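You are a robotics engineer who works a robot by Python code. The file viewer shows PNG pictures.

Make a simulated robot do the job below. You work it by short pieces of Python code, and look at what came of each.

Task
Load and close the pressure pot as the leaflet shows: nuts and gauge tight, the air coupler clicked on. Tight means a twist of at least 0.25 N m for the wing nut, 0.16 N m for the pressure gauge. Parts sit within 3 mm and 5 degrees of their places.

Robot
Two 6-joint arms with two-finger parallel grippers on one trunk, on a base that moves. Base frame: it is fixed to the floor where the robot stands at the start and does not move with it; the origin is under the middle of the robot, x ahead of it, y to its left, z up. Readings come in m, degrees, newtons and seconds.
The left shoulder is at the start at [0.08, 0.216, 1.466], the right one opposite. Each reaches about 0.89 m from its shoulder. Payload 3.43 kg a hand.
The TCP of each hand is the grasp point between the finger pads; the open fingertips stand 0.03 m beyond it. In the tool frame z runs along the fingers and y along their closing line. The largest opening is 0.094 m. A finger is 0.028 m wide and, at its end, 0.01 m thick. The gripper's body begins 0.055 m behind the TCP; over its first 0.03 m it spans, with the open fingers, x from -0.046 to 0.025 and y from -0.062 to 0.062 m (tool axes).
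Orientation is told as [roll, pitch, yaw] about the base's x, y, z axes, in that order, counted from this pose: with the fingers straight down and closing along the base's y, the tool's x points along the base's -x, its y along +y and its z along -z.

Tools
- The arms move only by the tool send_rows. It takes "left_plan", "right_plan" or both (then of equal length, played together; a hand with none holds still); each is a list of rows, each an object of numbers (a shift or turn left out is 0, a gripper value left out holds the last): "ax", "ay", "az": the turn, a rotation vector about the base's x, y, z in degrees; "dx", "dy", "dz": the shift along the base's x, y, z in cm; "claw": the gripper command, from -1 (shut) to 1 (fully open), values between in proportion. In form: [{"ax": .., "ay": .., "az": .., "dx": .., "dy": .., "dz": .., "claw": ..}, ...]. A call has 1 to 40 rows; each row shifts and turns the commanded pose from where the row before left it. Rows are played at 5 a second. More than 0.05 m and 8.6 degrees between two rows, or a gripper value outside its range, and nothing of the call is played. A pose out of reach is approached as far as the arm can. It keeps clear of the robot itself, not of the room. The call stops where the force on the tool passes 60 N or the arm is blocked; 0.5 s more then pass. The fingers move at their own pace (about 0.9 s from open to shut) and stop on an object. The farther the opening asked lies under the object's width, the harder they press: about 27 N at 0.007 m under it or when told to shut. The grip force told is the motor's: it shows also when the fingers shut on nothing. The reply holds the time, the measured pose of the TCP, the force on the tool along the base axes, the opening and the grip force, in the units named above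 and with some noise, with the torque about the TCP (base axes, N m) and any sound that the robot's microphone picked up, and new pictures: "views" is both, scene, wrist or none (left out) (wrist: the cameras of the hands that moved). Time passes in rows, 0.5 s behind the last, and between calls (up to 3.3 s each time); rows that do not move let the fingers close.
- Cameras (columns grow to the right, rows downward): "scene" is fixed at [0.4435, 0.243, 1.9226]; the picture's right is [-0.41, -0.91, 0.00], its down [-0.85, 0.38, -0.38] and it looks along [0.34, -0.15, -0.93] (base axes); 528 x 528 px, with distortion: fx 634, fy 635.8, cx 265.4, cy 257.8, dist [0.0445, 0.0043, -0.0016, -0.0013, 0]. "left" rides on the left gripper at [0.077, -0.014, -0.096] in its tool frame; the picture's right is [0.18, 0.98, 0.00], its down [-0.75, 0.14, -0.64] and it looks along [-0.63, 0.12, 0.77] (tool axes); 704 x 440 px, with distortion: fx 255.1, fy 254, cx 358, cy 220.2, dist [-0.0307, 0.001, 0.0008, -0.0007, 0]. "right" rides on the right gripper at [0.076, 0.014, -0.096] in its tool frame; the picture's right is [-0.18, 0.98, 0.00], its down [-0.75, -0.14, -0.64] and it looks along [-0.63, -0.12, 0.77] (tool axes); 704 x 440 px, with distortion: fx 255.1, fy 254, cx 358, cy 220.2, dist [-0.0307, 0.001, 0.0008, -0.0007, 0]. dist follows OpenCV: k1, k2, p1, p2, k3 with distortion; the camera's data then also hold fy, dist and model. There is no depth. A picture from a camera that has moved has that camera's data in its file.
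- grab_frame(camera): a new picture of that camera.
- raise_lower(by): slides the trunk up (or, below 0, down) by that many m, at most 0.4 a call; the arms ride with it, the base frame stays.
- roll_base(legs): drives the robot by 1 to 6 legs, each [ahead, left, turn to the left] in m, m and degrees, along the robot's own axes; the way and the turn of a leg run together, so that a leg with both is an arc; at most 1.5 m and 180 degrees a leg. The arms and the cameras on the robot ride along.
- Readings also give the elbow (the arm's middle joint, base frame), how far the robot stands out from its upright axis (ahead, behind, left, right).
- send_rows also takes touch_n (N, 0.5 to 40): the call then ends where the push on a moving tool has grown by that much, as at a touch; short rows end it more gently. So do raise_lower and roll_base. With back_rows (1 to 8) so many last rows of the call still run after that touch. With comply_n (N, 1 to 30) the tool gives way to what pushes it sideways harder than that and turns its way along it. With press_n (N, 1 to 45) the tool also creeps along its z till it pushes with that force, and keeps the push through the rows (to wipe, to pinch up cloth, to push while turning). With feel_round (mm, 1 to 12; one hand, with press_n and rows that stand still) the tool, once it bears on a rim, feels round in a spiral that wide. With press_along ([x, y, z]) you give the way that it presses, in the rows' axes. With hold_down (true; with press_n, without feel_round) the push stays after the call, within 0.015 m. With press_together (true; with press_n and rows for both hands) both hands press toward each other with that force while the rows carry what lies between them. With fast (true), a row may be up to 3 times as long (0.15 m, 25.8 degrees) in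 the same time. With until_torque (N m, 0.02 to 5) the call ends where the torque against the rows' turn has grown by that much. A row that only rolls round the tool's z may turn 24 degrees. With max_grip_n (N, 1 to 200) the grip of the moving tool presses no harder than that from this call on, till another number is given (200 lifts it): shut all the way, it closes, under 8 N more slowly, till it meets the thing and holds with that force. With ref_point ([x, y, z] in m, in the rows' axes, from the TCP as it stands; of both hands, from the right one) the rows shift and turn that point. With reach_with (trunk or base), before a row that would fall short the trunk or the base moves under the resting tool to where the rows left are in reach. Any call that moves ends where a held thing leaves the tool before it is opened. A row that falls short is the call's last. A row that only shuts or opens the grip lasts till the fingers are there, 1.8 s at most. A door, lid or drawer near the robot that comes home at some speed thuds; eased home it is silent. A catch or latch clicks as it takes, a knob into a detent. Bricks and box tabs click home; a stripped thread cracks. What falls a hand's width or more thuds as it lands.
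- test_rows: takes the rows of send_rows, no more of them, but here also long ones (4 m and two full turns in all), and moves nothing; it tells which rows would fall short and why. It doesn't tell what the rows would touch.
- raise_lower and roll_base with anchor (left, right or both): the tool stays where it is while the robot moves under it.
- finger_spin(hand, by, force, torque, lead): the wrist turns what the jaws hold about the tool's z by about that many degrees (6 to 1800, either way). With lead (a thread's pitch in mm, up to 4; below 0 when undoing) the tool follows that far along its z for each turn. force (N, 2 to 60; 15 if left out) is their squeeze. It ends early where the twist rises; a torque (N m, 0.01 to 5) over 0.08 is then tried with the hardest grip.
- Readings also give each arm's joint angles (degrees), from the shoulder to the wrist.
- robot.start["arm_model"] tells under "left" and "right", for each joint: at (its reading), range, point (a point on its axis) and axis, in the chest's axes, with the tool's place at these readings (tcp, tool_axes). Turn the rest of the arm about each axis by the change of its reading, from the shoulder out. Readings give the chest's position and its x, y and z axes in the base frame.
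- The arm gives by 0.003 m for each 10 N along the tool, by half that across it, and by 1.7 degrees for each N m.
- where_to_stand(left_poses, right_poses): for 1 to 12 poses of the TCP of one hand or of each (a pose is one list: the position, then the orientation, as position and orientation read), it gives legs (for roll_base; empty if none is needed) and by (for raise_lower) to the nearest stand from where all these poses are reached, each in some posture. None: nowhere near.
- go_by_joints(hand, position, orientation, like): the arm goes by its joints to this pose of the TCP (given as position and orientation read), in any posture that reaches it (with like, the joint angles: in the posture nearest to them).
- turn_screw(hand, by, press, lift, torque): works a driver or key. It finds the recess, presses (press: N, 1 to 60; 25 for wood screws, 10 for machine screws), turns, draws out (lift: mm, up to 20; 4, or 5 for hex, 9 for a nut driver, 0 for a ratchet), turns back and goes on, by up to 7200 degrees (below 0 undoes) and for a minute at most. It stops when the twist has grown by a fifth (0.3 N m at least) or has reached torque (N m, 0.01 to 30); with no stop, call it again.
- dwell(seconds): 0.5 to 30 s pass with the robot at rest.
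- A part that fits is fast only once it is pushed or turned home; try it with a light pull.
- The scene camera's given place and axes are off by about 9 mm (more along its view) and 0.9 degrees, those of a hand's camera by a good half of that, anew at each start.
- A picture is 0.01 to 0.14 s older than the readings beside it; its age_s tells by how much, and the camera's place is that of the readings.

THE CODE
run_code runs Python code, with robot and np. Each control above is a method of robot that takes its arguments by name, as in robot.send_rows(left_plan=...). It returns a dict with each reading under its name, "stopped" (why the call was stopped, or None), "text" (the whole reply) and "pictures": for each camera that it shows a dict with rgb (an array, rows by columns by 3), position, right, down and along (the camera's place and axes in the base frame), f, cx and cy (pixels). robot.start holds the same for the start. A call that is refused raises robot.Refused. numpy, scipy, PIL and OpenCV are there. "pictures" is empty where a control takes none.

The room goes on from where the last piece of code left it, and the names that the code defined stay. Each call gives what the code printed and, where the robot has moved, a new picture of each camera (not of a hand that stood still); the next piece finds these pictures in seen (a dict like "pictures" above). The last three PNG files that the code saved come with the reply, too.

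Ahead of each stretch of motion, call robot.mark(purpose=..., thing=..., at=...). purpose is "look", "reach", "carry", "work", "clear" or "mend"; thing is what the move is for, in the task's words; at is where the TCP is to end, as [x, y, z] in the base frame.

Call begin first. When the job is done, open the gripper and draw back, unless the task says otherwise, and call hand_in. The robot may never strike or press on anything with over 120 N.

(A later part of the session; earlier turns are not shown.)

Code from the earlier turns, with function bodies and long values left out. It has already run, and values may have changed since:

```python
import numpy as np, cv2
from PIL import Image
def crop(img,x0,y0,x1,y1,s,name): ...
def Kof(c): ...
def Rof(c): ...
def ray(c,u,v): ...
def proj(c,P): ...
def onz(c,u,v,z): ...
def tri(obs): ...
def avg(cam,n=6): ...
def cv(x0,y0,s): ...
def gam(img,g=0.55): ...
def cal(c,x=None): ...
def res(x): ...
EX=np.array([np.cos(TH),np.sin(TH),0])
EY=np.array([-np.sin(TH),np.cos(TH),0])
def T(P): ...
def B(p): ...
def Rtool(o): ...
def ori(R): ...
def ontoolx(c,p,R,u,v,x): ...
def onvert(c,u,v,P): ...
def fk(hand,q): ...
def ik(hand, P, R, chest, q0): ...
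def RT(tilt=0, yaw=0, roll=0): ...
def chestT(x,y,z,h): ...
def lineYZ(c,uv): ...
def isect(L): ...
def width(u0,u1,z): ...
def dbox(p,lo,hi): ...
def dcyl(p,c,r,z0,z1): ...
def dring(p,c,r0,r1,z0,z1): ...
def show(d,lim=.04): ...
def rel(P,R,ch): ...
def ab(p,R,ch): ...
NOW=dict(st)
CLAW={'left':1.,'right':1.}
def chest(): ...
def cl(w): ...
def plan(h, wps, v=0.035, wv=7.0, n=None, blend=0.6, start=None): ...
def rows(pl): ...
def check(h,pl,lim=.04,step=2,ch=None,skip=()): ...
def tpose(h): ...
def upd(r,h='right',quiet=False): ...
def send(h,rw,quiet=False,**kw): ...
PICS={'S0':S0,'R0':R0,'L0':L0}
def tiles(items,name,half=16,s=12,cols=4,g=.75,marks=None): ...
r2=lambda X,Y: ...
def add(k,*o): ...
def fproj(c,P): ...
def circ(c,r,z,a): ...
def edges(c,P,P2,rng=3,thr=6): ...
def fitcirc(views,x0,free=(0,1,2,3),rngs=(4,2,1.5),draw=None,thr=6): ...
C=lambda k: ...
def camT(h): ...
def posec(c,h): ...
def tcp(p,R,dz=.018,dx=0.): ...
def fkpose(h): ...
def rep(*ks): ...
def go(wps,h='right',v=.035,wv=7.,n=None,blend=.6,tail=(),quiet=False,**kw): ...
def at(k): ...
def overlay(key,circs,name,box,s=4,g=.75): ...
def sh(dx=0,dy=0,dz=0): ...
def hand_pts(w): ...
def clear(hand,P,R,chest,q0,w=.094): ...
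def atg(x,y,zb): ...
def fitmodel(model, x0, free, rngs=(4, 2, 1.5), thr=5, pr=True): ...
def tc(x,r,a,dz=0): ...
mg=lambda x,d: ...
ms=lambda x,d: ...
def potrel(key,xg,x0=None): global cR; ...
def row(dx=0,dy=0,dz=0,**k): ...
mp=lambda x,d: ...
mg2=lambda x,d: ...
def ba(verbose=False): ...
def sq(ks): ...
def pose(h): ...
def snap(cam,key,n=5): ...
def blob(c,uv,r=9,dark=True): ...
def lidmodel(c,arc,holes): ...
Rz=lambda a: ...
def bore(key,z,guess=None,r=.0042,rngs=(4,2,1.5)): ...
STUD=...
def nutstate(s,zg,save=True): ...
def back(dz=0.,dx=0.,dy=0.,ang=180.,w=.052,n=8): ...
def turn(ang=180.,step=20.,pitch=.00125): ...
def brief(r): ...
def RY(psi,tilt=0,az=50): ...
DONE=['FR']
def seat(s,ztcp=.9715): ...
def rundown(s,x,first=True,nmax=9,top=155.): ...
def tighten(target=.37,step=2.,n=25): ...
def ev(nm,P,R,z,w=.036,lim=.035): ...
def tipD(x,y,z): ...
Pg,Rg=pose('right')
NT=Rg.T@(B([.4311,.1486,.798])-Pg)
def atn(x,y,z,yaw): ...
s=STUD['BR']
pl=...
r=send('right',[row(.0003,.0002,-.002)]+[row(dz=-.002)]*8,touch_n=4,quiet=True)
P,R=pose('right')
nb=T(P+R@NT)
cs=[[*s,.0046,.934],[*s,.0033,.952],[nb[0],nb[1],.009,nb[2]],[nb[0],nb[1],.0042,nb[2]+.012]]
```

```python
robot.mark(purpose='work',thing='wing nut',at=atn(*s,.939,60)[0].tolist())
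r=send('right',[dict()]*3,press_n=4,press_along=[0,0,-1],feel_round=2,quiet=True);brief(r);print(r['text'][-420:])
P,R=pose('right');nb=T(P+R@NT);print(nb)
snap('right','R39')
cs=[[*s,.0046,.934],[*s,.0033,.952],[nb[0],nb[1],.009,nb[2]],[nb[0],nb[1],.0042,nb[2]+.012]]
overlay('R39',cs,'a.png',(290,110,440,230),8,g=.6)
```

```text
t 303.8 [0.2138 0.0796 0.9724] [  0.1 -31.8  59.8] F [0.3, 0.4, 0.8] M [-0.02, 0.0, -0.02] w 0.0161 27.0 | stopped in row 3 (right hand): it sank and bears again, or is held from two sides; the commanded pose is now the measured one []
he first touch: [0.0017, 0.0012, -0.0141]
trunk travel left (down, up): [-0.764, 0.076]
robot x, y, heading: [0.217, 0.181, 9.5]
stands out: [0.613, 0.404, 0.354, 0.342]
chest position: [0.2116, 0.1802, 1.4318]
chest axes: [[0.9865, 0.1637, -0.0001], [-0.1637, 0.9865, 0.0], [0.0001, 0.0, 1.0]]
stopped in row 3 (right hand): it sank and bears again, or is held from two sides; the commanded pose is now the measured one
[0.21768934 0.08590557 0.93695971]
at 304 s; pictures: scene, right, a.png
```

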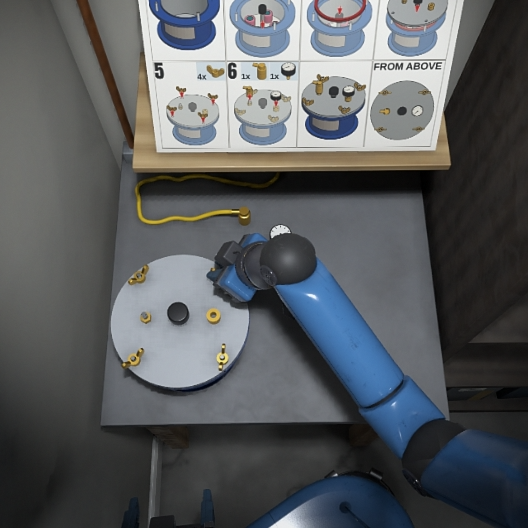

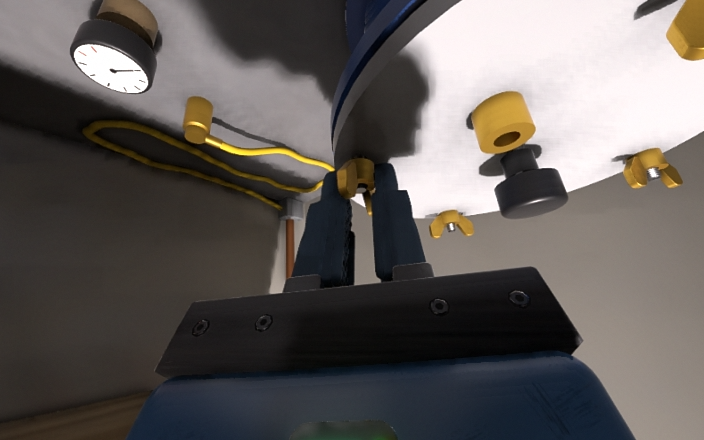

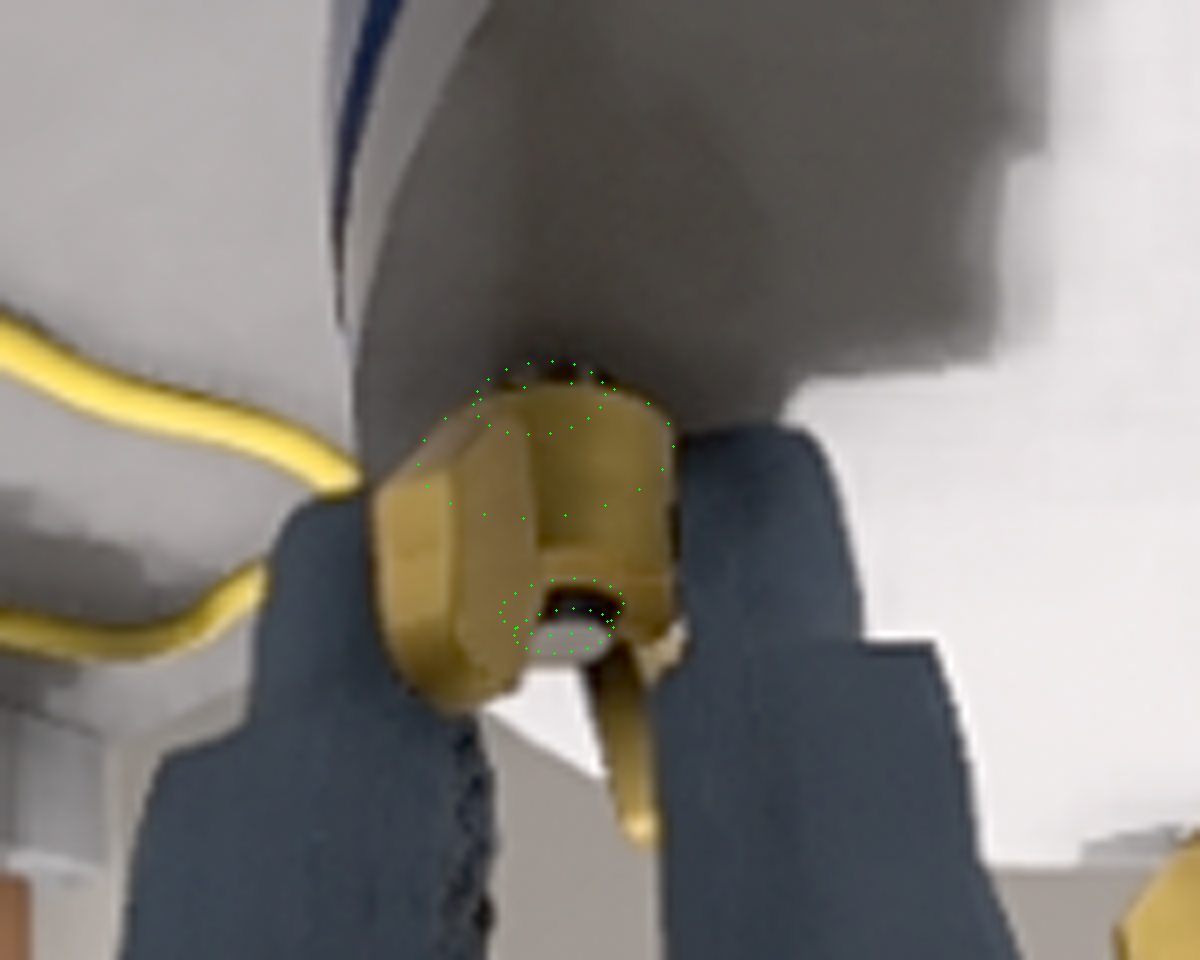

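```python
CLAW['right']=cl(.04)
pl=plan('right',[(B([s[0]+.0003,s[1]+.0003,.9725]),RY(79),None)],wv=6);check('right',pl,.02,2)
r=send('right',[dict(claw=cl(.04))]+rows(pl))
x=nutstate(s,.95);print(x)
```

```text
0 [0.214 0.08  0.972] [ -6   9   0  99  12 -79 -21] 0.0 {'studs': 0.015, 'lid': 0.008}
2 [0.214 0.08  0.972] [ -6  12   0  97  10 -84 -23] 0.0 {'studs': 0.015, 'lid': 0.007}
4 [0.215 0.082 0.972] [ -7  17   0  92   7 -93 -27] 0.0 {'studs': 0.016, 'lid': 0.007}
6 [0.216 0.083 0.972] [  -9   22    0   86    4 -100  -32] 0.0 {'studs': 0.016, 'lid': 0.007}
8 [0.216 0.084 0.972] [ -10   27    0   79    1 -105  -36] 0.0 {'studs': 0.017, 'lid': 0.009}
9 [0.216 0.084 0.972] [ -11   27    0   78    0 -106  -36] 0.0 {'studs': 0.017, 'lid': 0.009}
t 306.7 stop: None [0.2178 0.0834 0.9723] [ 0.1  0.2 79.1] F [-0.3, -0.4, 0.6] M [0.0, -0.02, -0.05] w 0.04 0.0 {"right joints allow a turn about the tool's z of": [200.0, -130.0]}
R133 stud-tcp mm [-1.1  0.1] hub top 0.9503 tcp z 0.9723
[0.21666561 0.08341536 0.95028015]
at 307 s; pictures: scene, right, a.png
```

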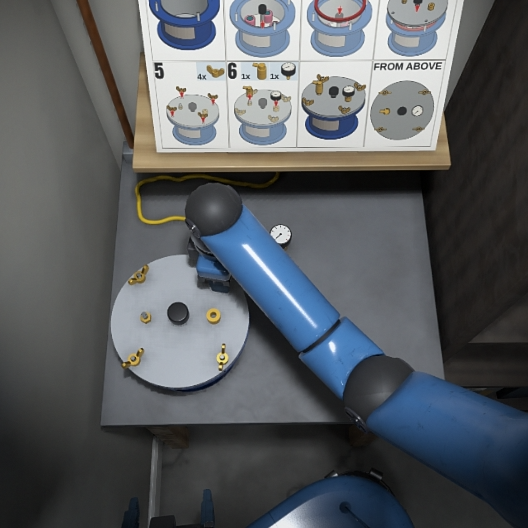

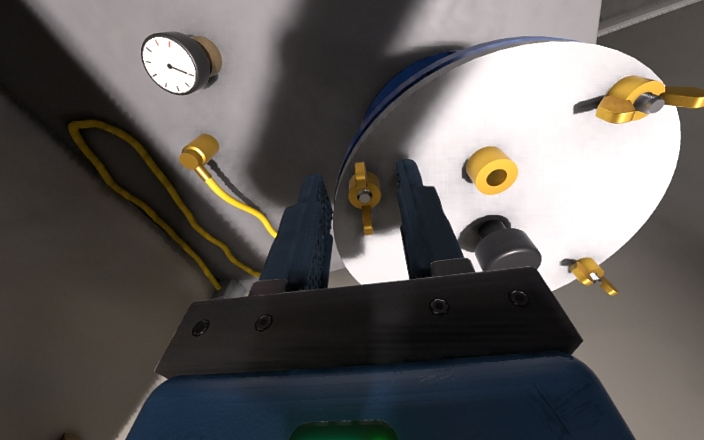

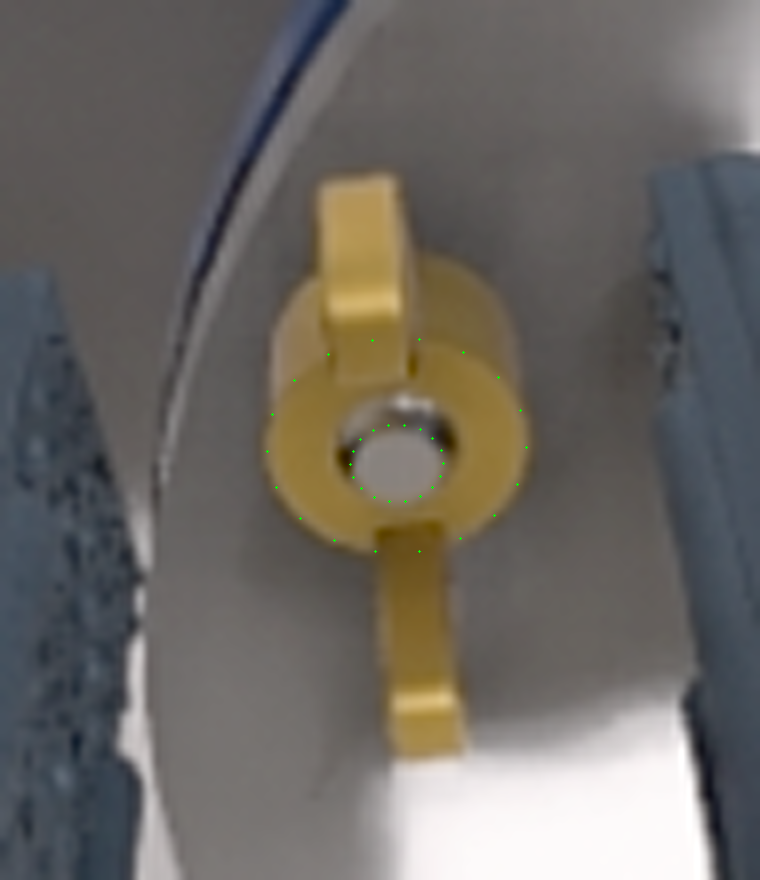

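```python
def rundown(s,x,nmax=10):
    zh=x[2]
    for i in range(nmax):
        F=np.array(NOW['right_ft_force']);f=np.array([F@EX,F@EY]);d=np.where(abs(f)>1.5,f*.0001,0)
        P,R=pose('right');e=zh+.022-P[2];dz=float(np.clip(e if abs(e)>.0007 else 0,-.001,.002))+max(F[2]-.8,0)*.0004
        r=send('right',back(dz,d[0],d[1])+turn(step=20 if zh>.9458 else 10),quiet=True,until_torque=.12);brief(r)
        x=nutstate(s,zh-.0006);zh=.5*(zh-.000625)+.5*float(np.clip(x[2],zh-.0013,zh))
        if r['stopped'] or r['right_wrist_torque'][2]>.11: break
    return x
r=send('right',[row(-.0013,.0001),dict(claw=-1)],quiet=True);brief(r)
r=send('right',[dict(az=-18)]*10,press_n=4,until_torque=.15,quiet=True);brief(r)
x=nutstate(s,.9497)
if not r['stopped']: x=rundown(s,x)
```

```text
t 307.6 [0.216  0.084  0.9725] [ 0.1  0.1 79.1] F [0.8, 0.2, 0.2] M [-0.03, -0.01, -0.01] w 0.0169 26.9 | None []
t 310.1 [0.2161 0.084  0.9716] [   0.1    0.2 -101. ] F [0.2, 0.7, 3.9] M [-0.07, -0.03, 0.06] w 0.0169 26.8 | None []
R134 stud-tcp mm [-0.2  0.1] hub top 0.9495 tcp z 0.9716
t 316.0 [0.2167 0.0836 0.9711] [   0.    -0.1 -101.2] F [-0.9, -2.5, 0.8] M [0.0, -0.03, 0.03] w 0.0169 27.4 | None []
R135 stud-tcp mm [-0.3  0.4] hub top 0.9484 tcp z 0.9711
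t 322.0 [0.2164 0.0839 0.9698] [   0.2    0.2 -100.9] F [2.4, -2.6, 0.0] M [0.0, -0.02, 0.05] w 0.0169 27.1 | None []
R136 stud-tcp mm [-0.3 -0.1] hub top 0.9478 tcp z 0.9698
t 328.1 [0.2165 0.084  0.9682] [   0.1   -0.  -101. ] F [-0.2, -0.7, -0.1] M [0.02, -0.03, 0.07] w 0.0169 27.1 | None []
R137 stud-tcp mm [-0.3  0.1] hub top 0.9471 tcp z 0.9682
t 334.0 [0.2164 0.0847 0.9687] [   0.     0.1 -101. ] F [-0.3, -0.3, 0.8] M [-0.01, -0.02, 0.06] w 0.0169 27.2 | None []
R138 stud-tcp mm [-0.2 -0.5] hub top 0.9469 tcp z 0.9687
t 339.9 [0.216  0.0846 0.9683] [   0.2    0.  -101.1] F [0.1, 0.4, 0.3] M [0.01, 0.0, 0.04] w 0.0169 27.2 | None []
R139 stud-tcp mm [-0.2 -0.3] hub top 0.9464 tcp z 0.9683
t 345.7 [0.216  0.0844 0.9676] [   0.1    0.1 -100.9] F [-0.7, 0.5, 1.3] M [0.0, 0.0, 0.03] w 0.0169 26.5 | None []
R140 stud-tcp mm [-0.4 -0.3] hub top 0.9455 tcp z 0.9676
t 353.3 [0.2165 0.0838 0.9662] [  -0.2   -0.  -100.8] F [-1.1, -1.4, -0.8] M [0.02, 0.0, 0.07] w 0.0169 27.6 | None []
R141 stud-tcp mm [-0.2  0.1] hub top 0.9451 tcp z 0.9662
t 359.2 [0.2163 0.0838 0.9676] [-0.   0.1 41.3] F [-0.3, 0.5, 1.0] M [-0.05, 0.0, -0.18] w 0.0161 27.0 | stopped in row 16 (right hand): the torque grew by the amount asked; the commanded pose is now the measured one []
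R142 stud-tcp mm [0.5 0.1] hub top 0.9449 tcp z 0.9676
at 359 s; pictures: scene, right, a.png
```

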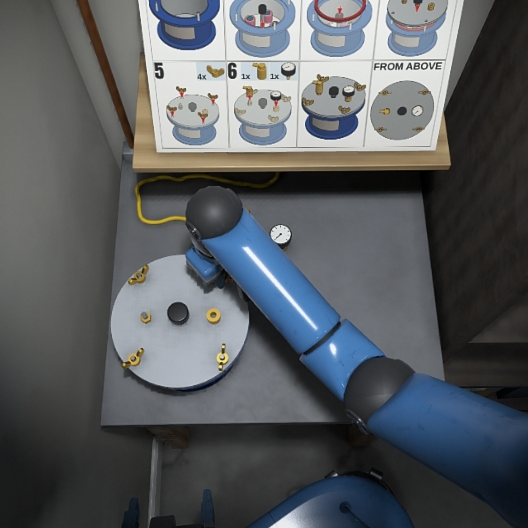

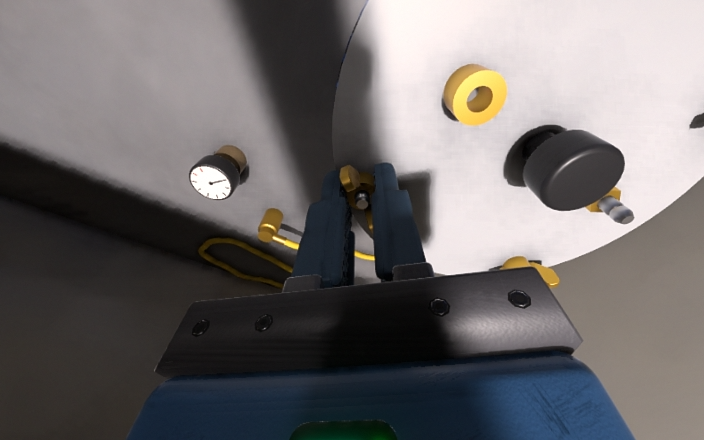

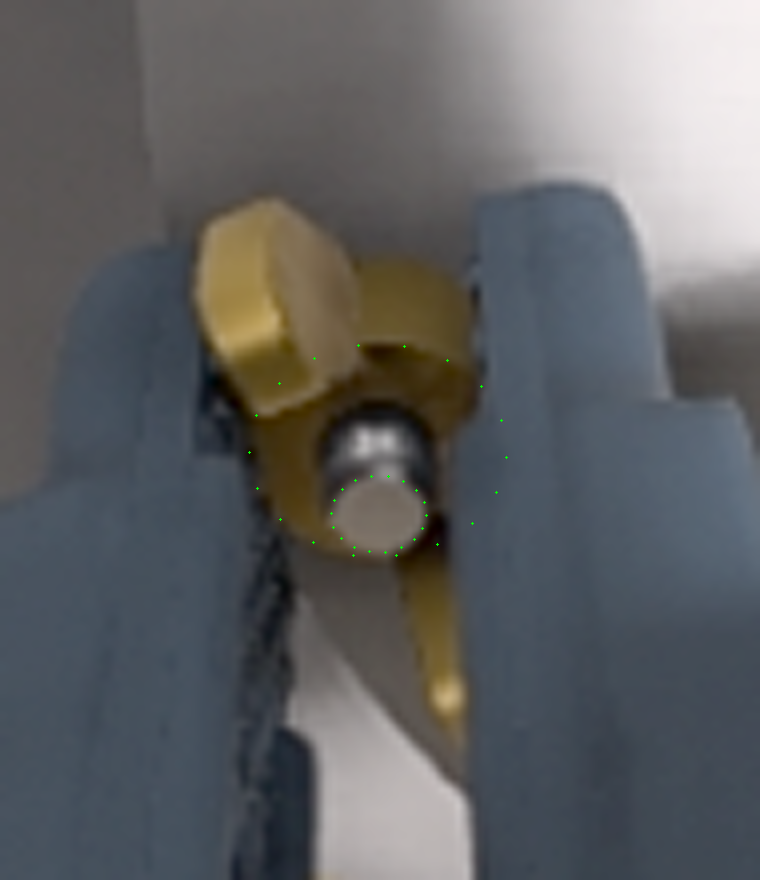

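```python
r=send('right',[dict(az=-2)]*2,quiet=True);brief(r);Mz=r['right_wrist_torque'][2]
r=send('right',[dict(az=-2)]*22,quiet=True,until_torque=float(max(.38-Mz,.12)));brief(r)
r=send('right',[dict(az=-1)]*2,quiet=True);brief(r)
x=nutstate(s,.945)
```

```text
t 359.9 [0.2163 0.0846 0.9674] [ 0.   0.1 38. ] F [1.2, 0.4, -0.2] M [-0.01, -0.01, 0.01] w 0.0159 27.1 | None []
t 361.0 [0.2161 0.0843 0.9674] [-0.1  0.1 33.4] F [-0.4, 0.4, 0.4] M [0.07, 0.03, -0.13] w 0.0158 27.1 | stopped in row 4 (right hand): the torque grew by the amount asked; the commanded pose is now the measured one []
t 361.7 [0.2161 0.0842 0.9671] [-0.1  0.1 32.5] F [-0.4, -0.2, 0.6] M [0.05, -0.04, 0.33] w 0.0159 27.1 | None []
R143 stud-tcp mm [ 0.3 -0.3] hub top 0.9444 tcp z 0.9671
at 362 s; pictures: scene, right, a.png
```

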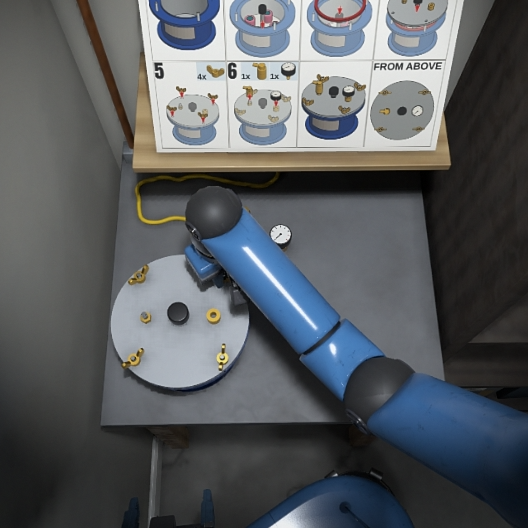

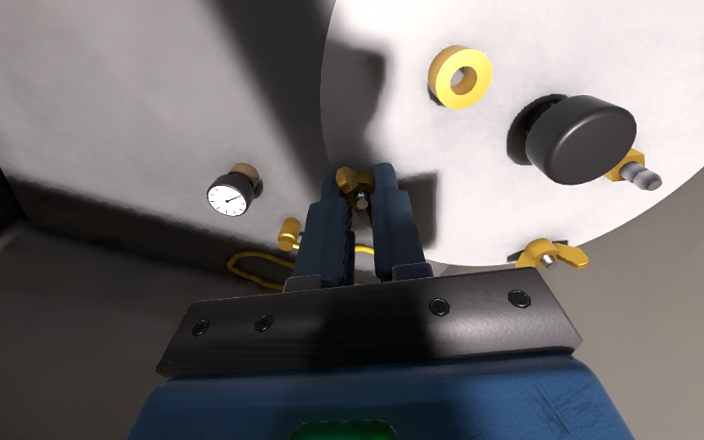

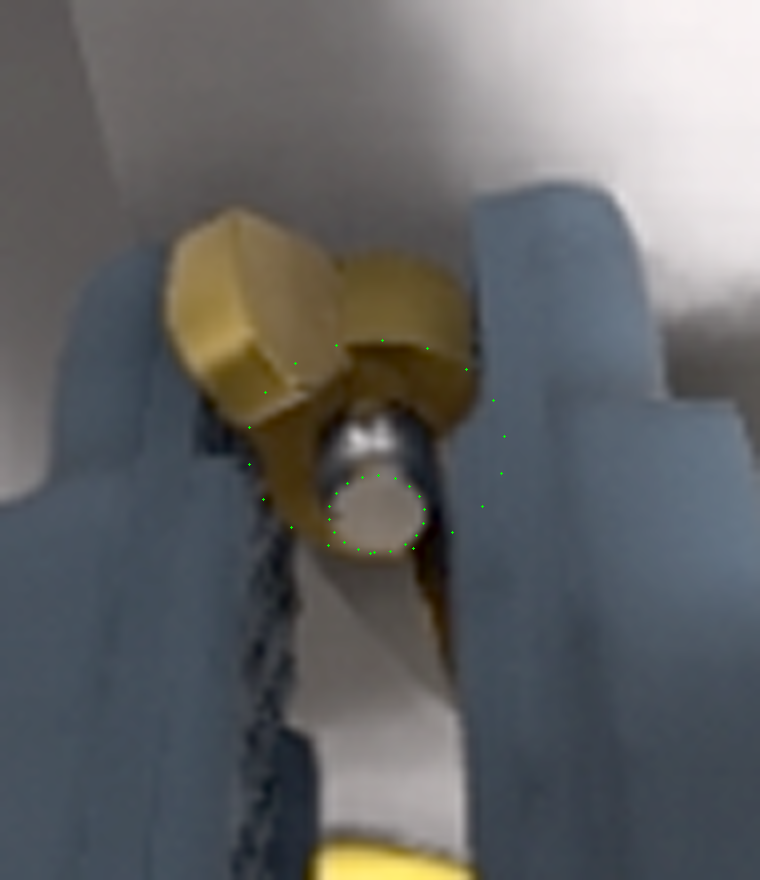

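```python
r=send('right',[dict(az=-1)]*6,quiet=True,until_torque=.25);brief(r);print(r['text'][-200:])
x=nutstate(s,.945)
```

```text
t 363.9 [0.2161 0.084  0.9675] [-0.1  0.1 26.3] F [-0.6, 0.5, 0.0] M [-0.17, 0.13, 0.53] w 0.0159 26.8 | None []
x, y, heading: [0.2169, 0.181, 9.5]
stands out: [0.633, 0.404, 0.354, 0.342]
chest position: [0.2124, 0.1804, 1.432]
chest axes: [[0.9865, 0.1637, -0.0003], [-0.1637, 0.9865, 0.0], [0.0003, 0.0, 1.0]]
R144 stud-tcp mm [0.4 0.1] hub top 0.9449 tcp z 0.9675
at 364 s; pictures: scene, right, a.png
```

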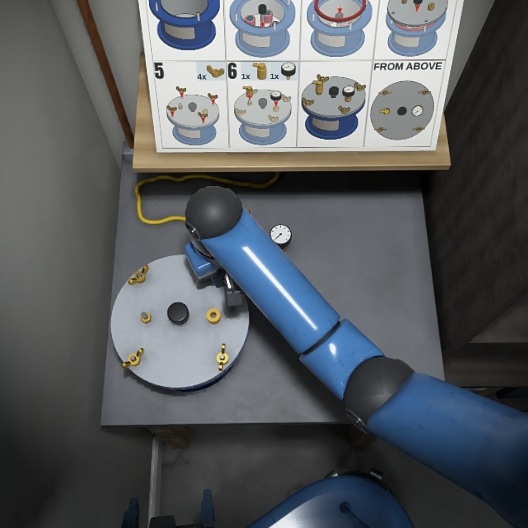

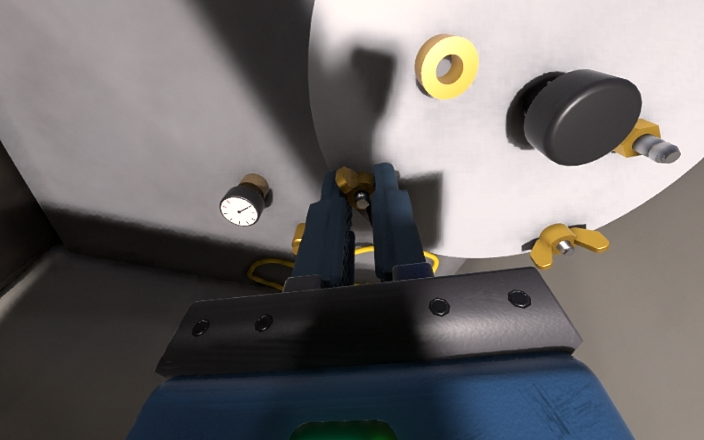

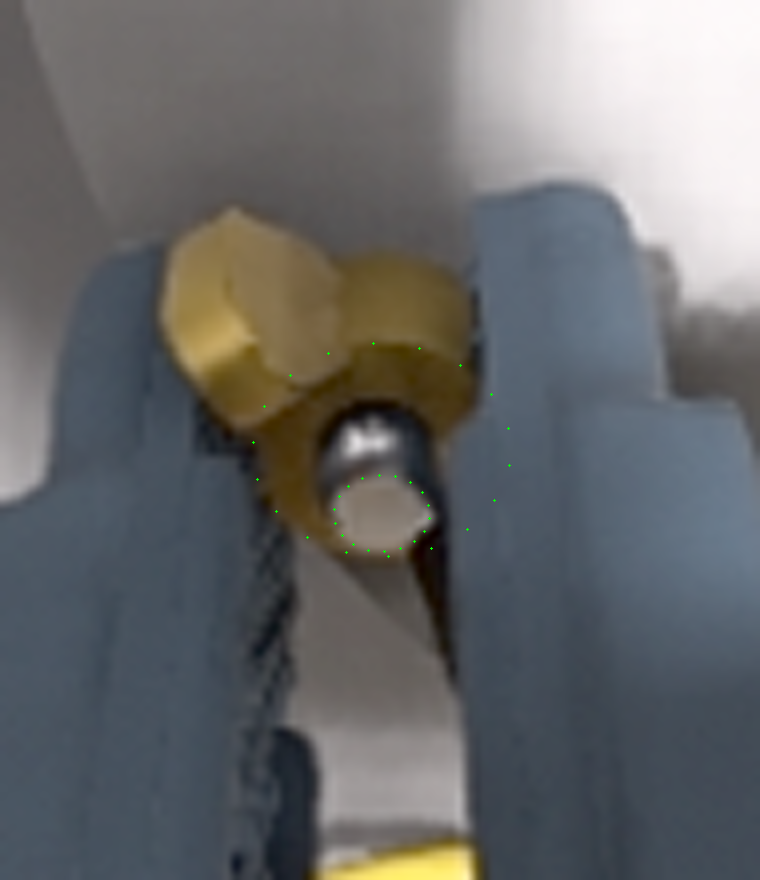

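```python
DONE.append('BR');snap('left','L40');snap('scene','S40')
def shift(a,b,box):
    x0,y0,x1,y1=box;A=PICS[a]['rgb'][y0:y1,x0:x1].astype(np.float32).mean(2);Bq=PICS[b]['rgb'][y0:y1,x0:x1].astype(np.float32).mean(2)
    try: return cv2.findTransformECC(A,Bq,np.eye(2,3,dtype=np.float32),cv2.MOTION_TRANSLATION,(3,100,1e-6),None,1)[1][:,2].round(2)
    except Exception as e: return None
for a,b in(('L20','L22'),('L22','L24'),('L24','L25')):
    print(a,b,'label',shift(a,b,(305,145,365,180)),'plug',shift(a,b,(346,223,364,246)),'knob',shift(a,b,(312,226,335,248)),'edge',shift(a,b,(380,215,398,238)))
for k in('L20','L24','L25','L28','L31','L32','L37','L40'):
    c=C(k);a=np.r_[105:205:2.]
    f=fitmodel(lambda x,d:[(c,tc(x,.112,a+d))],[.147,.1535,.908,0,0],[2,3,4],rngs=(2,1),pr=False,thr=2);l=fitmodel(lambda x,d:[(c,tc(x,.112,a+d))],[.147,.1535,.9235,0,0],[2,3,4],rngs=(2,1),pr=False,thr=2)
    print(k,f[2:].round(4),l[2:].round(4))
ims=[cv2.resize(gam(PICS[k]['rgb'],.8)[y:y+90,255:405],None,fx=5,fy=5,interpolation=cv2.INTER_CUBIC) for k,y in(('L24',165),('L25',165),('L37',190),('L40',190))]
Image.fromarray(np.vstack([np.hstack(ims[:2]),np.hstack(ims[2:])])).save('a.png')
```

```text
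L20 L22 label [-0.09 -0.04] plug [-0.07  0.  ] knob [-0.18  0.06] edge [-0.06 -0.  ]
L22 L24 label [0.42 0.04] plug [0.28 0.  ] knob [ 0.38 -0.03] edge [ 0.32 -0.05]
L24 L25 label [-0.37 -0.07] plug [-0.41  0.36] knob [-0.38 -0.03] edge [-0.37  0.09]
L20 [0.911  0.0191 0.0009] [ 0.9238  0.003  -0.0002]
L24 [0.9103 0.0208 0.0028] [0.9227 0.0016 0.0011]
L25 [0.9115 0.0296 0.0051] [0.9235 0.0078 0.006 ]
L28 [0.9104 0.0106 0.0068] [0.9253 0.0141 0.0019]
L31 [0.9104 0.0115 0.0046] [0.9242 0.0046 0.0003]
L32 [0.9116 0.0164 0.0053] [ 0.9249  0.0057 -0.0002]
L37 [0.9115 0.026  0.0057] [0.9235 0.0031 0.0037]
L40 [0.9111 0.0255 0.0053] [ 0.9226 -0.0017  0.0048]
at 364 s; pictures: a.png
```

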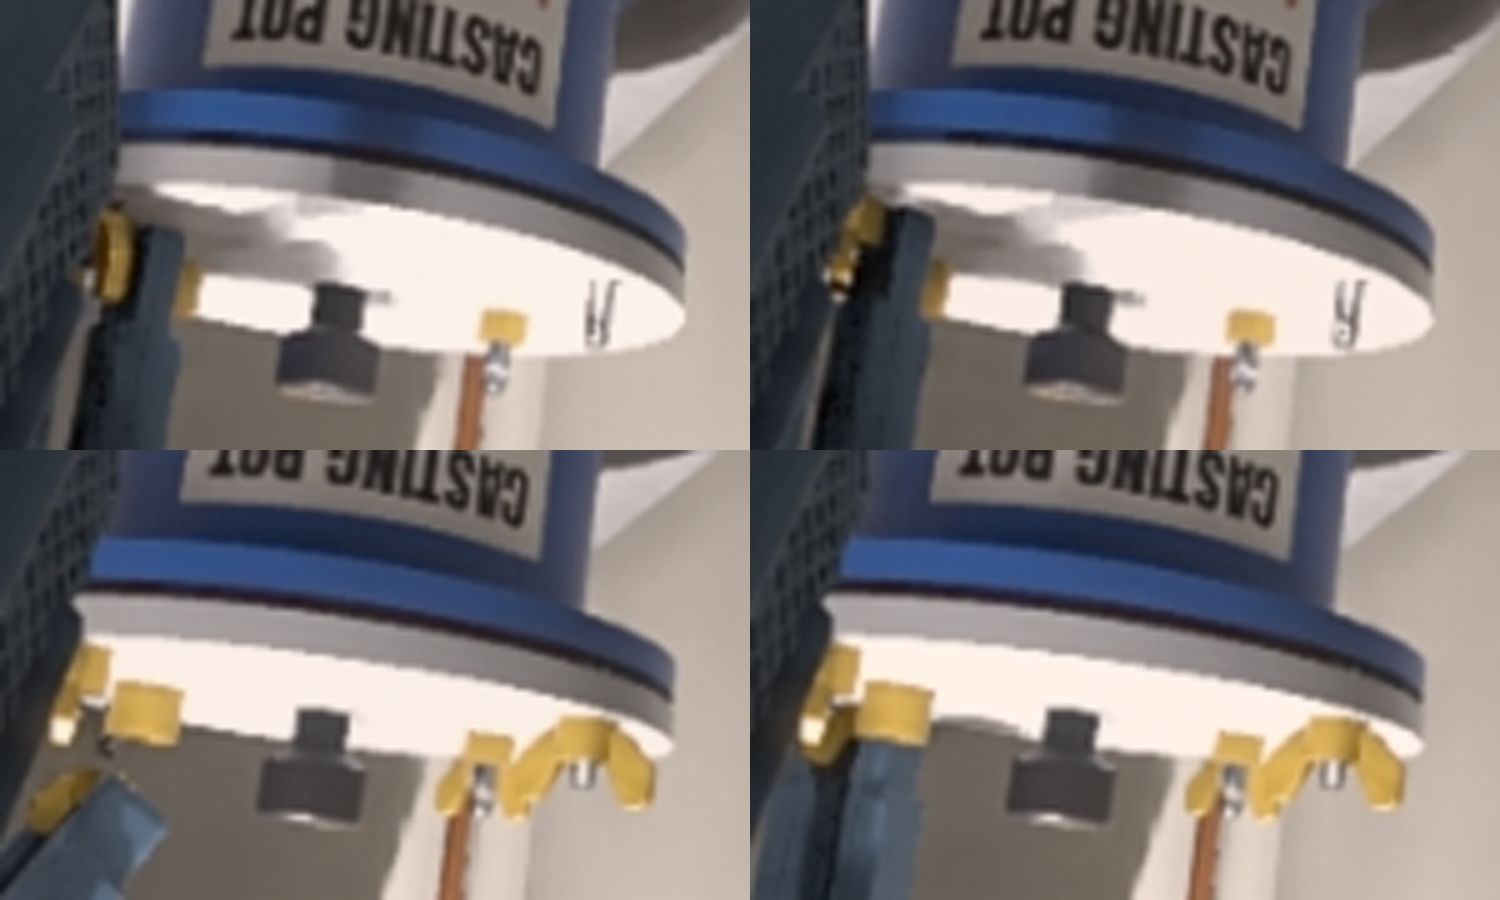

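```python
P,R=pose('right');s=np.array([.0772,.083]);CLAW['right']=cl(.04)
pl=plan('right',[(P+sh(dz=.036),R,None),(B([s[0]+.004,s[1],1.003]),RY(-22,6),None),(B([*s,.9672]),RY(-25),None)],blend=.35,v=.025)
check('right',pl,.02,1)
t=robot.test_rows(right_plan=rows(pl))['text'];print(t)
```

```text
0 [0.216 0.084 0.968] [ -11   27    0   78    0 -105   16] 0.0 {'studs': 0.017, 'lid': 0.004, 'nuts': -0.001}
1 [0.216 0.084 0.974] [ -11   27    0   79    0 -106   16] 0.0 {'studs': 0.017, 'lid': 0.01, 'nuts': -0.001}
2 [0.216 0.084 0.992] [ -11   28    0   81    0 -109   16] 0.0 {'nuts': 0.005}
3 [0.206 0.084 1.003] [ -11   27    0   85    0 -111   21] 0.0 {'nuts': 0.016}
4 [0.187 0.084 1.003] [ -13   24    0   89    1 -112   29] 0.0 {'nuts': 0.016}
5 [0.168 0.084 1.003] [ -14   22    0   93    1 -113   38] 0.0 {}
6 [0.149 0.084 1.003] [ -16   19    0   97    1 -113   46] 0.0 {}
7 [0.13  0.083 1.003] [ -18   17    0  100    1 -113   55] 0.0 {}
8 [0.11  0.083 1.003] [ -20   15    0  104    0 -113   63] 0.0 {'nuts': 0.015}
9 [0.092 0.083 1.003] [ -22   12    0  106    0 -113   72] 0.0 {'nuts': 0.013}
10 [0.08  0.083 0.991] [ -23   12    0  105    0 -113   78] 0.0 {'studs': 0.019, 'nuts': 0.002}
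11 [0.078 0.083 0.973] [ -23   12    0  101    0 -112   80] 0.0 {'studs': 0.017, 'lid': 0.01, 'nuts': -0.001}
12 [0.077 0.083 0.967] [ -23   12    0  100    0 -112   80] 0.0 {'studs': 0.016, 'lid': 0.004, 'nuts': -0.001}
every row is in reach
at 364 s; pictures: scene
```

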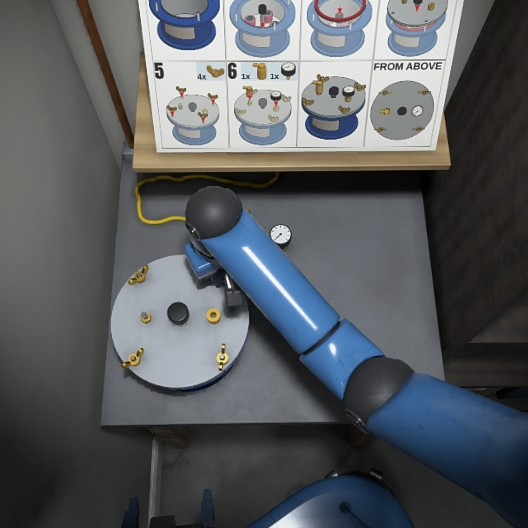

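```python
robot.mark(purpose='reach',thing='wing nut',at=B([*s,.9672]).tolist())
send('right',[dict(claw=cl(.04))]+rows(pl))
x=nutstate(s,.945);P,R=pose('right');d=x[:2]-T(P+R@[0,-.00033,.022])[:2];print(d)
if np.linalg.norm(d)<.003:
    robot.mark(purpose='work',thing='wing nut',at=B([*s,.9672]).tolist())
    r=send('right',[row(d[0],d[1],float(np.clip(.967-P[2],-.001,.002))),dict(claw=-1)],quiet=True);brief(r);Mz=r['right_wrist_torque'][2]
    r=send('right',[dict(az=-1.5)]*20,quiet=True,until_torque=float(max(.38-Mz,.12)));brief(r)
    r=send('right',[dict(az=-1)]*4,quiet=True,until_torque=.6);brief(r)
    x=nutstate(s,.945)
```

```text
t 367.4 stop: None [0.077  0.0834 0.9672] [  0.1   0.  -25.9] F [-0.6, 0.7, 0.1] M [0.01, -0.01, 0.02] w 0.0401 0.0 {"right joints allow a turn about the tool's z of": [90.0, -250.0]}
R145 stud-tcp mm [-0.1  0.2] hub top 0.9449 tcp z 0.9672
[0.00001411 0.00053155]
t 368.4 [0.0762 0.084  0.9674] [ -0.   0. -26.] F [-1.5, 0.0, -0.5] M [-0.03, 0.01, 0.0] w 0.016 26.8 | None []
t 369.7 [0.077  0.0835 0.9675] [  0.1   0.1 -29.2] F [-0.7, -0.7, 1.0] M [-0.01, 0.04, 0.07] w 0.016 26.9 | stopped in row 5 (right hand): the torque grew by the amount asked; the commanded pose is now the measured one []
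t 371.1 [0.0771 0.0837 0.9676] [  0.1   0.2 -30.2] F [-0.6, 0.7, 1.2] M [-0.08, -0.12, 0.22] w 0.0162 26.2 | stopped in row 3 (right hand): the torque grew by the amount asked; the commanded pose is now the measured one []
R146 stud-tcp mm [-0.1 -0.7] hub top 0.9452 tcp z 0.9676
at 371 s; pictures: scene, right, a.png
```

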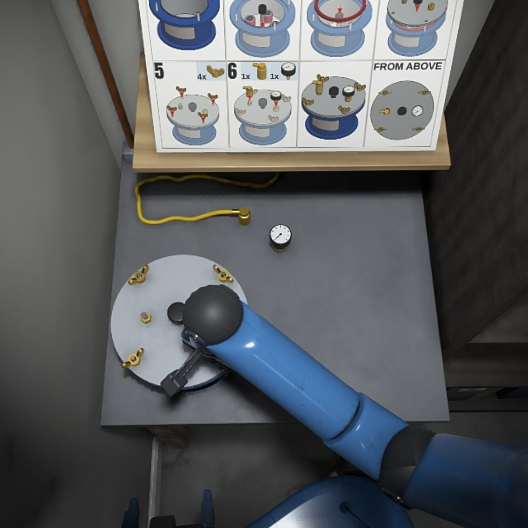

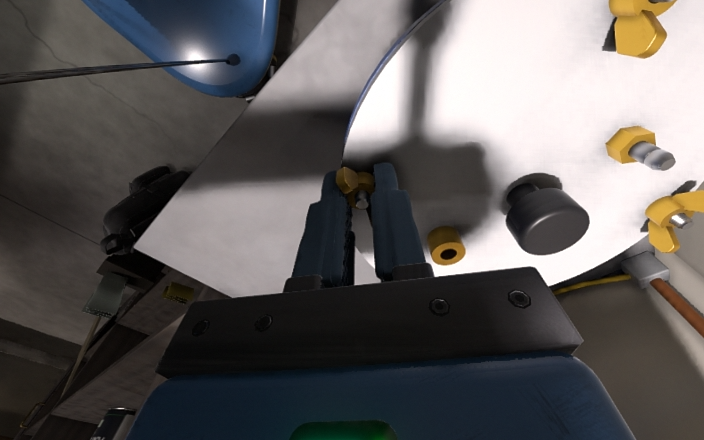

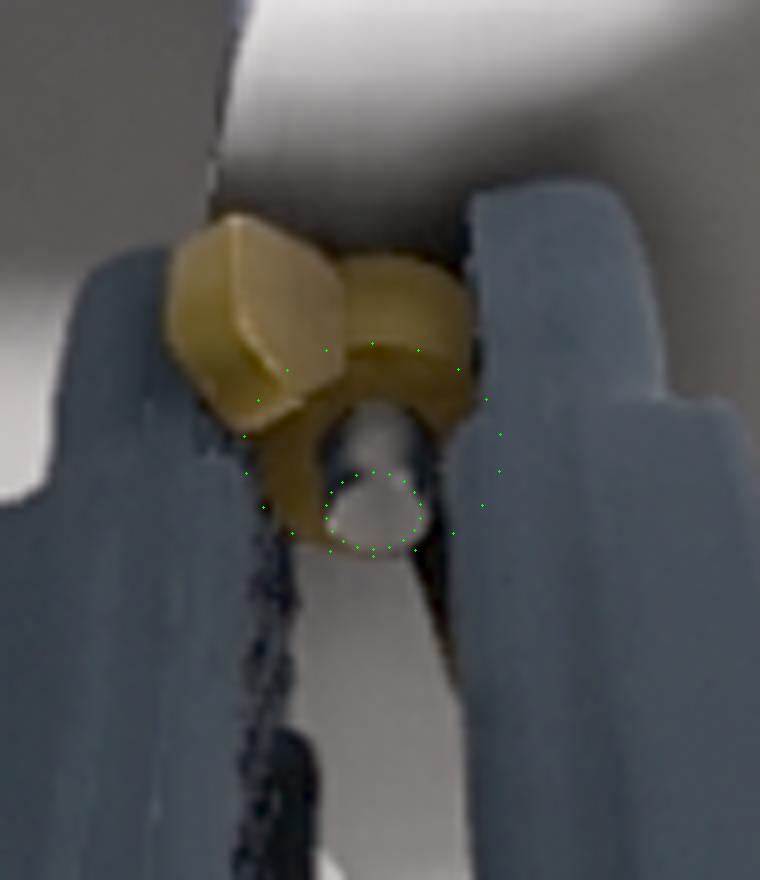

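```python
ks=['S0','R33','R36','R37','R133']
gt=fitcirc([(C(k),np.r_[0:360:12.]) for k in ks],[.3334,-.0169,.019,.852],rngs=(2,1.5))
G=gt[:2];RGa=RT(17,30);PG=tcp([*G,.843],RGa,.022,.002)
print('corner',T(PG+RGa@[.014,0,.032]))
P,R=pose('right');CLAW['right']=cl(.04)
pl=plan('right',[(P+sh(dz=.034),RY(-28,3),None),(B([.2,.01,.985]),RY(10,12,35),.055),(PG+sh(-.035,-.012,.055),RGa,.062),(PG+sh(-.009,-.005,.03),RGa,.062)],blend=.4,v=.03)
check('right',pl,.03,1)
t=robot.test_rows(right_plan=rows(pl))['text'];print(t)
bt=fitcirc([(C(k),np.r_[0:360:15.]) for k in['R22','R23','R133','R142','R143','R144','R37','S29']],[.1468,.0992,.0053,.95],rngs=(2,1.5))
```

```text
[ 0.3324 -0.0163  0.0186  0.8531] n 150 med 0.27
corner [ 0.32497116 -0.02056938  0.82992849]
0 [0.077 0.084 0.968] [ -23   12    0  100    0 -112   86] 0.0 {'pot': 0.021, 'studs': 0.017, 'lid': 0.004, 'nuts': -0.001}
1 [0.077 0.084 0.975] [ -23   12    0  101    0 -113   85] 0.0 {'pot': 0.029, 'studs': 0.017, 'lid': 0.012, 'nuts': -0.002}
2 [0.079 0.082 0.994] [ -23   12    0  105    0 -115   83] 0.0 {'studs': 0.022, 'nuts': 0.006}
3 [0.096 0.072 0.999] [ -21   12    0  106   -1 -114   75] 0.0 {'studs': 0.029, 'lid': 0.028, 'nuts': 0.012}
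4 [0.118 0.059 0.996] [ -18   12    0  106   -2 -112   64] 0.0 {'lid': 0.019, 'nuts': 0.02}
5 [0.14  0.046 0.993] [ -15   11    0  106   -2 -110   54] 0.0 {'lid': 0.017}
6 [0.162 0.033 0.99 ] [ -11   11    0  105   -2 -107   44] 0.0 {'lid': 0.023, 'nuts': 0.021}
7 [0.184 0.02  0.987] [  -8   11    0  104   -1 -105   34] 0.0 {'lid': 0.025, 'nuts': 0.013}
8 [0.206 0.008 0.98 ] [  -5   12    0  102   -1 -102   25] 0.0 {'lid': 0.02, 'nuts': 0.013}
9 [ 0.229 -0.003  0.964] [ -2  12   0  99   0 -97  18] 0.0 {'lid': 0.024, 'nuts': 0.024}
10 [ 0.252 -0.013  0.948] [  1  13   0  94   0 -92  10] 0.0 {}
11 [ 0.276 -0.023  0.932] [  3  14   0  89   0 -88   3] 0.0 {}
12 [ 0.298 -0.028  0.915] [  5  16   0  83   1 -82  -3] 0.0 {}
13 [ 0.314 -0.025  0.9  ] [  6  19   0  76   1 -79  -4] 0.0 {'gauge': 0.022}
14 [ 0.319 -0.024  0.895] [  6  20   0  74   1 -77  -4] 0.0 {'shelf': 0.028, 'gauge': 0.017}
every row is in reach
[0.1467 0.0994 0.0053 0.9489] n 160 med 0.41
at 371 s; pictures: scene
```

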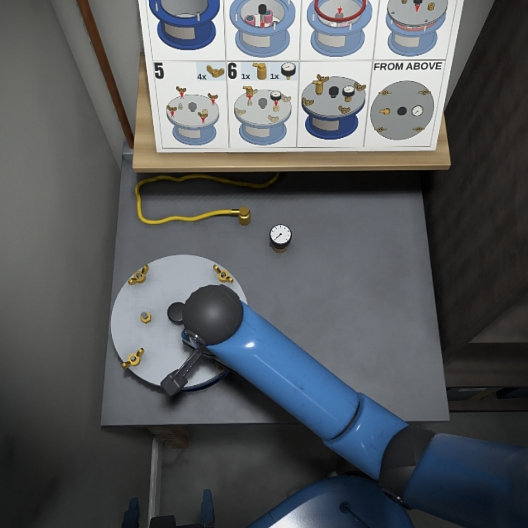

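```python
print(tpose('right'), chest(), CLAW)
print(len(pl), G, PG, T(PG))
```

```text
(array([0.0771, 0.0837, 0.9676]), array([  0.1,   0.2, -30.2])) [0.212      0.1804     1.4321     9.41616608] {'left': 1.0, 'right': -0.14893617021276595}
3 [ 0.33237736 -0.01629341] [0.87339887 0.01816148 0.86462345] [ 0.3284633  -0.0185532   0.86462345]
at 371 s; pictures: none, as the robot has not moved
```

```python
check('right',pl,step=2)
snap('scene','S41');snap('right','R40');snap('left','L41')
Image.fromarray(gam(PICS['S41']['rgb'],.8)).resize((1056,1056),Image.LANCZOS).save('a.png')
Image.fromarray(gam(PICS['R40']['rgb'],.8)).resize((1408,880),Image.LANCZOS).save('b.png')
crop(gam(PICS['L41']['rgb'],.8),230,160,450,310,5,'c.png')
```

```text
0 [0.077 0.084 0.968] [ -23   12    0  100    0 -112   86] 0.0 {'pot': 0.021, 'studs': 0.017, 'lid': 0.004, 'nuts': -0.001}
2 [0.079 0.082 0.994] [ -23   12    0  105    0 -115   83] 0.0 {'studs': 0.022, 'lid': 0.03, 'nuts': 0.006}
4 [0.118 0.059 0.996] [ -18   12    0  106   -2 -112   64] 0.0 {'studs': 0.038, 'lid': 0.019, 'nuts': 0.02}
6 [0.162 0.033 0.99 ] [ -11   11    0  105   -2 -107   44] 0.0 {'lid': 0.023, 'nuts': 0.021}
8 [0.206 0.008 0.98 ] [  -5   12    0  102   -1 -102   25] 0.0 {'pot': 0.036, 'studs': 0.032, 'lid': 0.02, 'nuts': 0.013}
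10 [ 0.252 -0.013  0.948] [  1  13   0  94   0 -92  10] 0.0 {'nuts': 0.036}
12 [ 0.298 -0.028  0.915] [  5  16   0  83   1 -82  -3] 0.0 {'gauge': 0.037}
14 [ 0.319 -0.024  0.895] [  6  20   0  74   1 -77  -4] 0.0 {'shelf': 0.028, 'gauge': 0.017}
at 371 s; pictures: a.png, b.png, c.png
```

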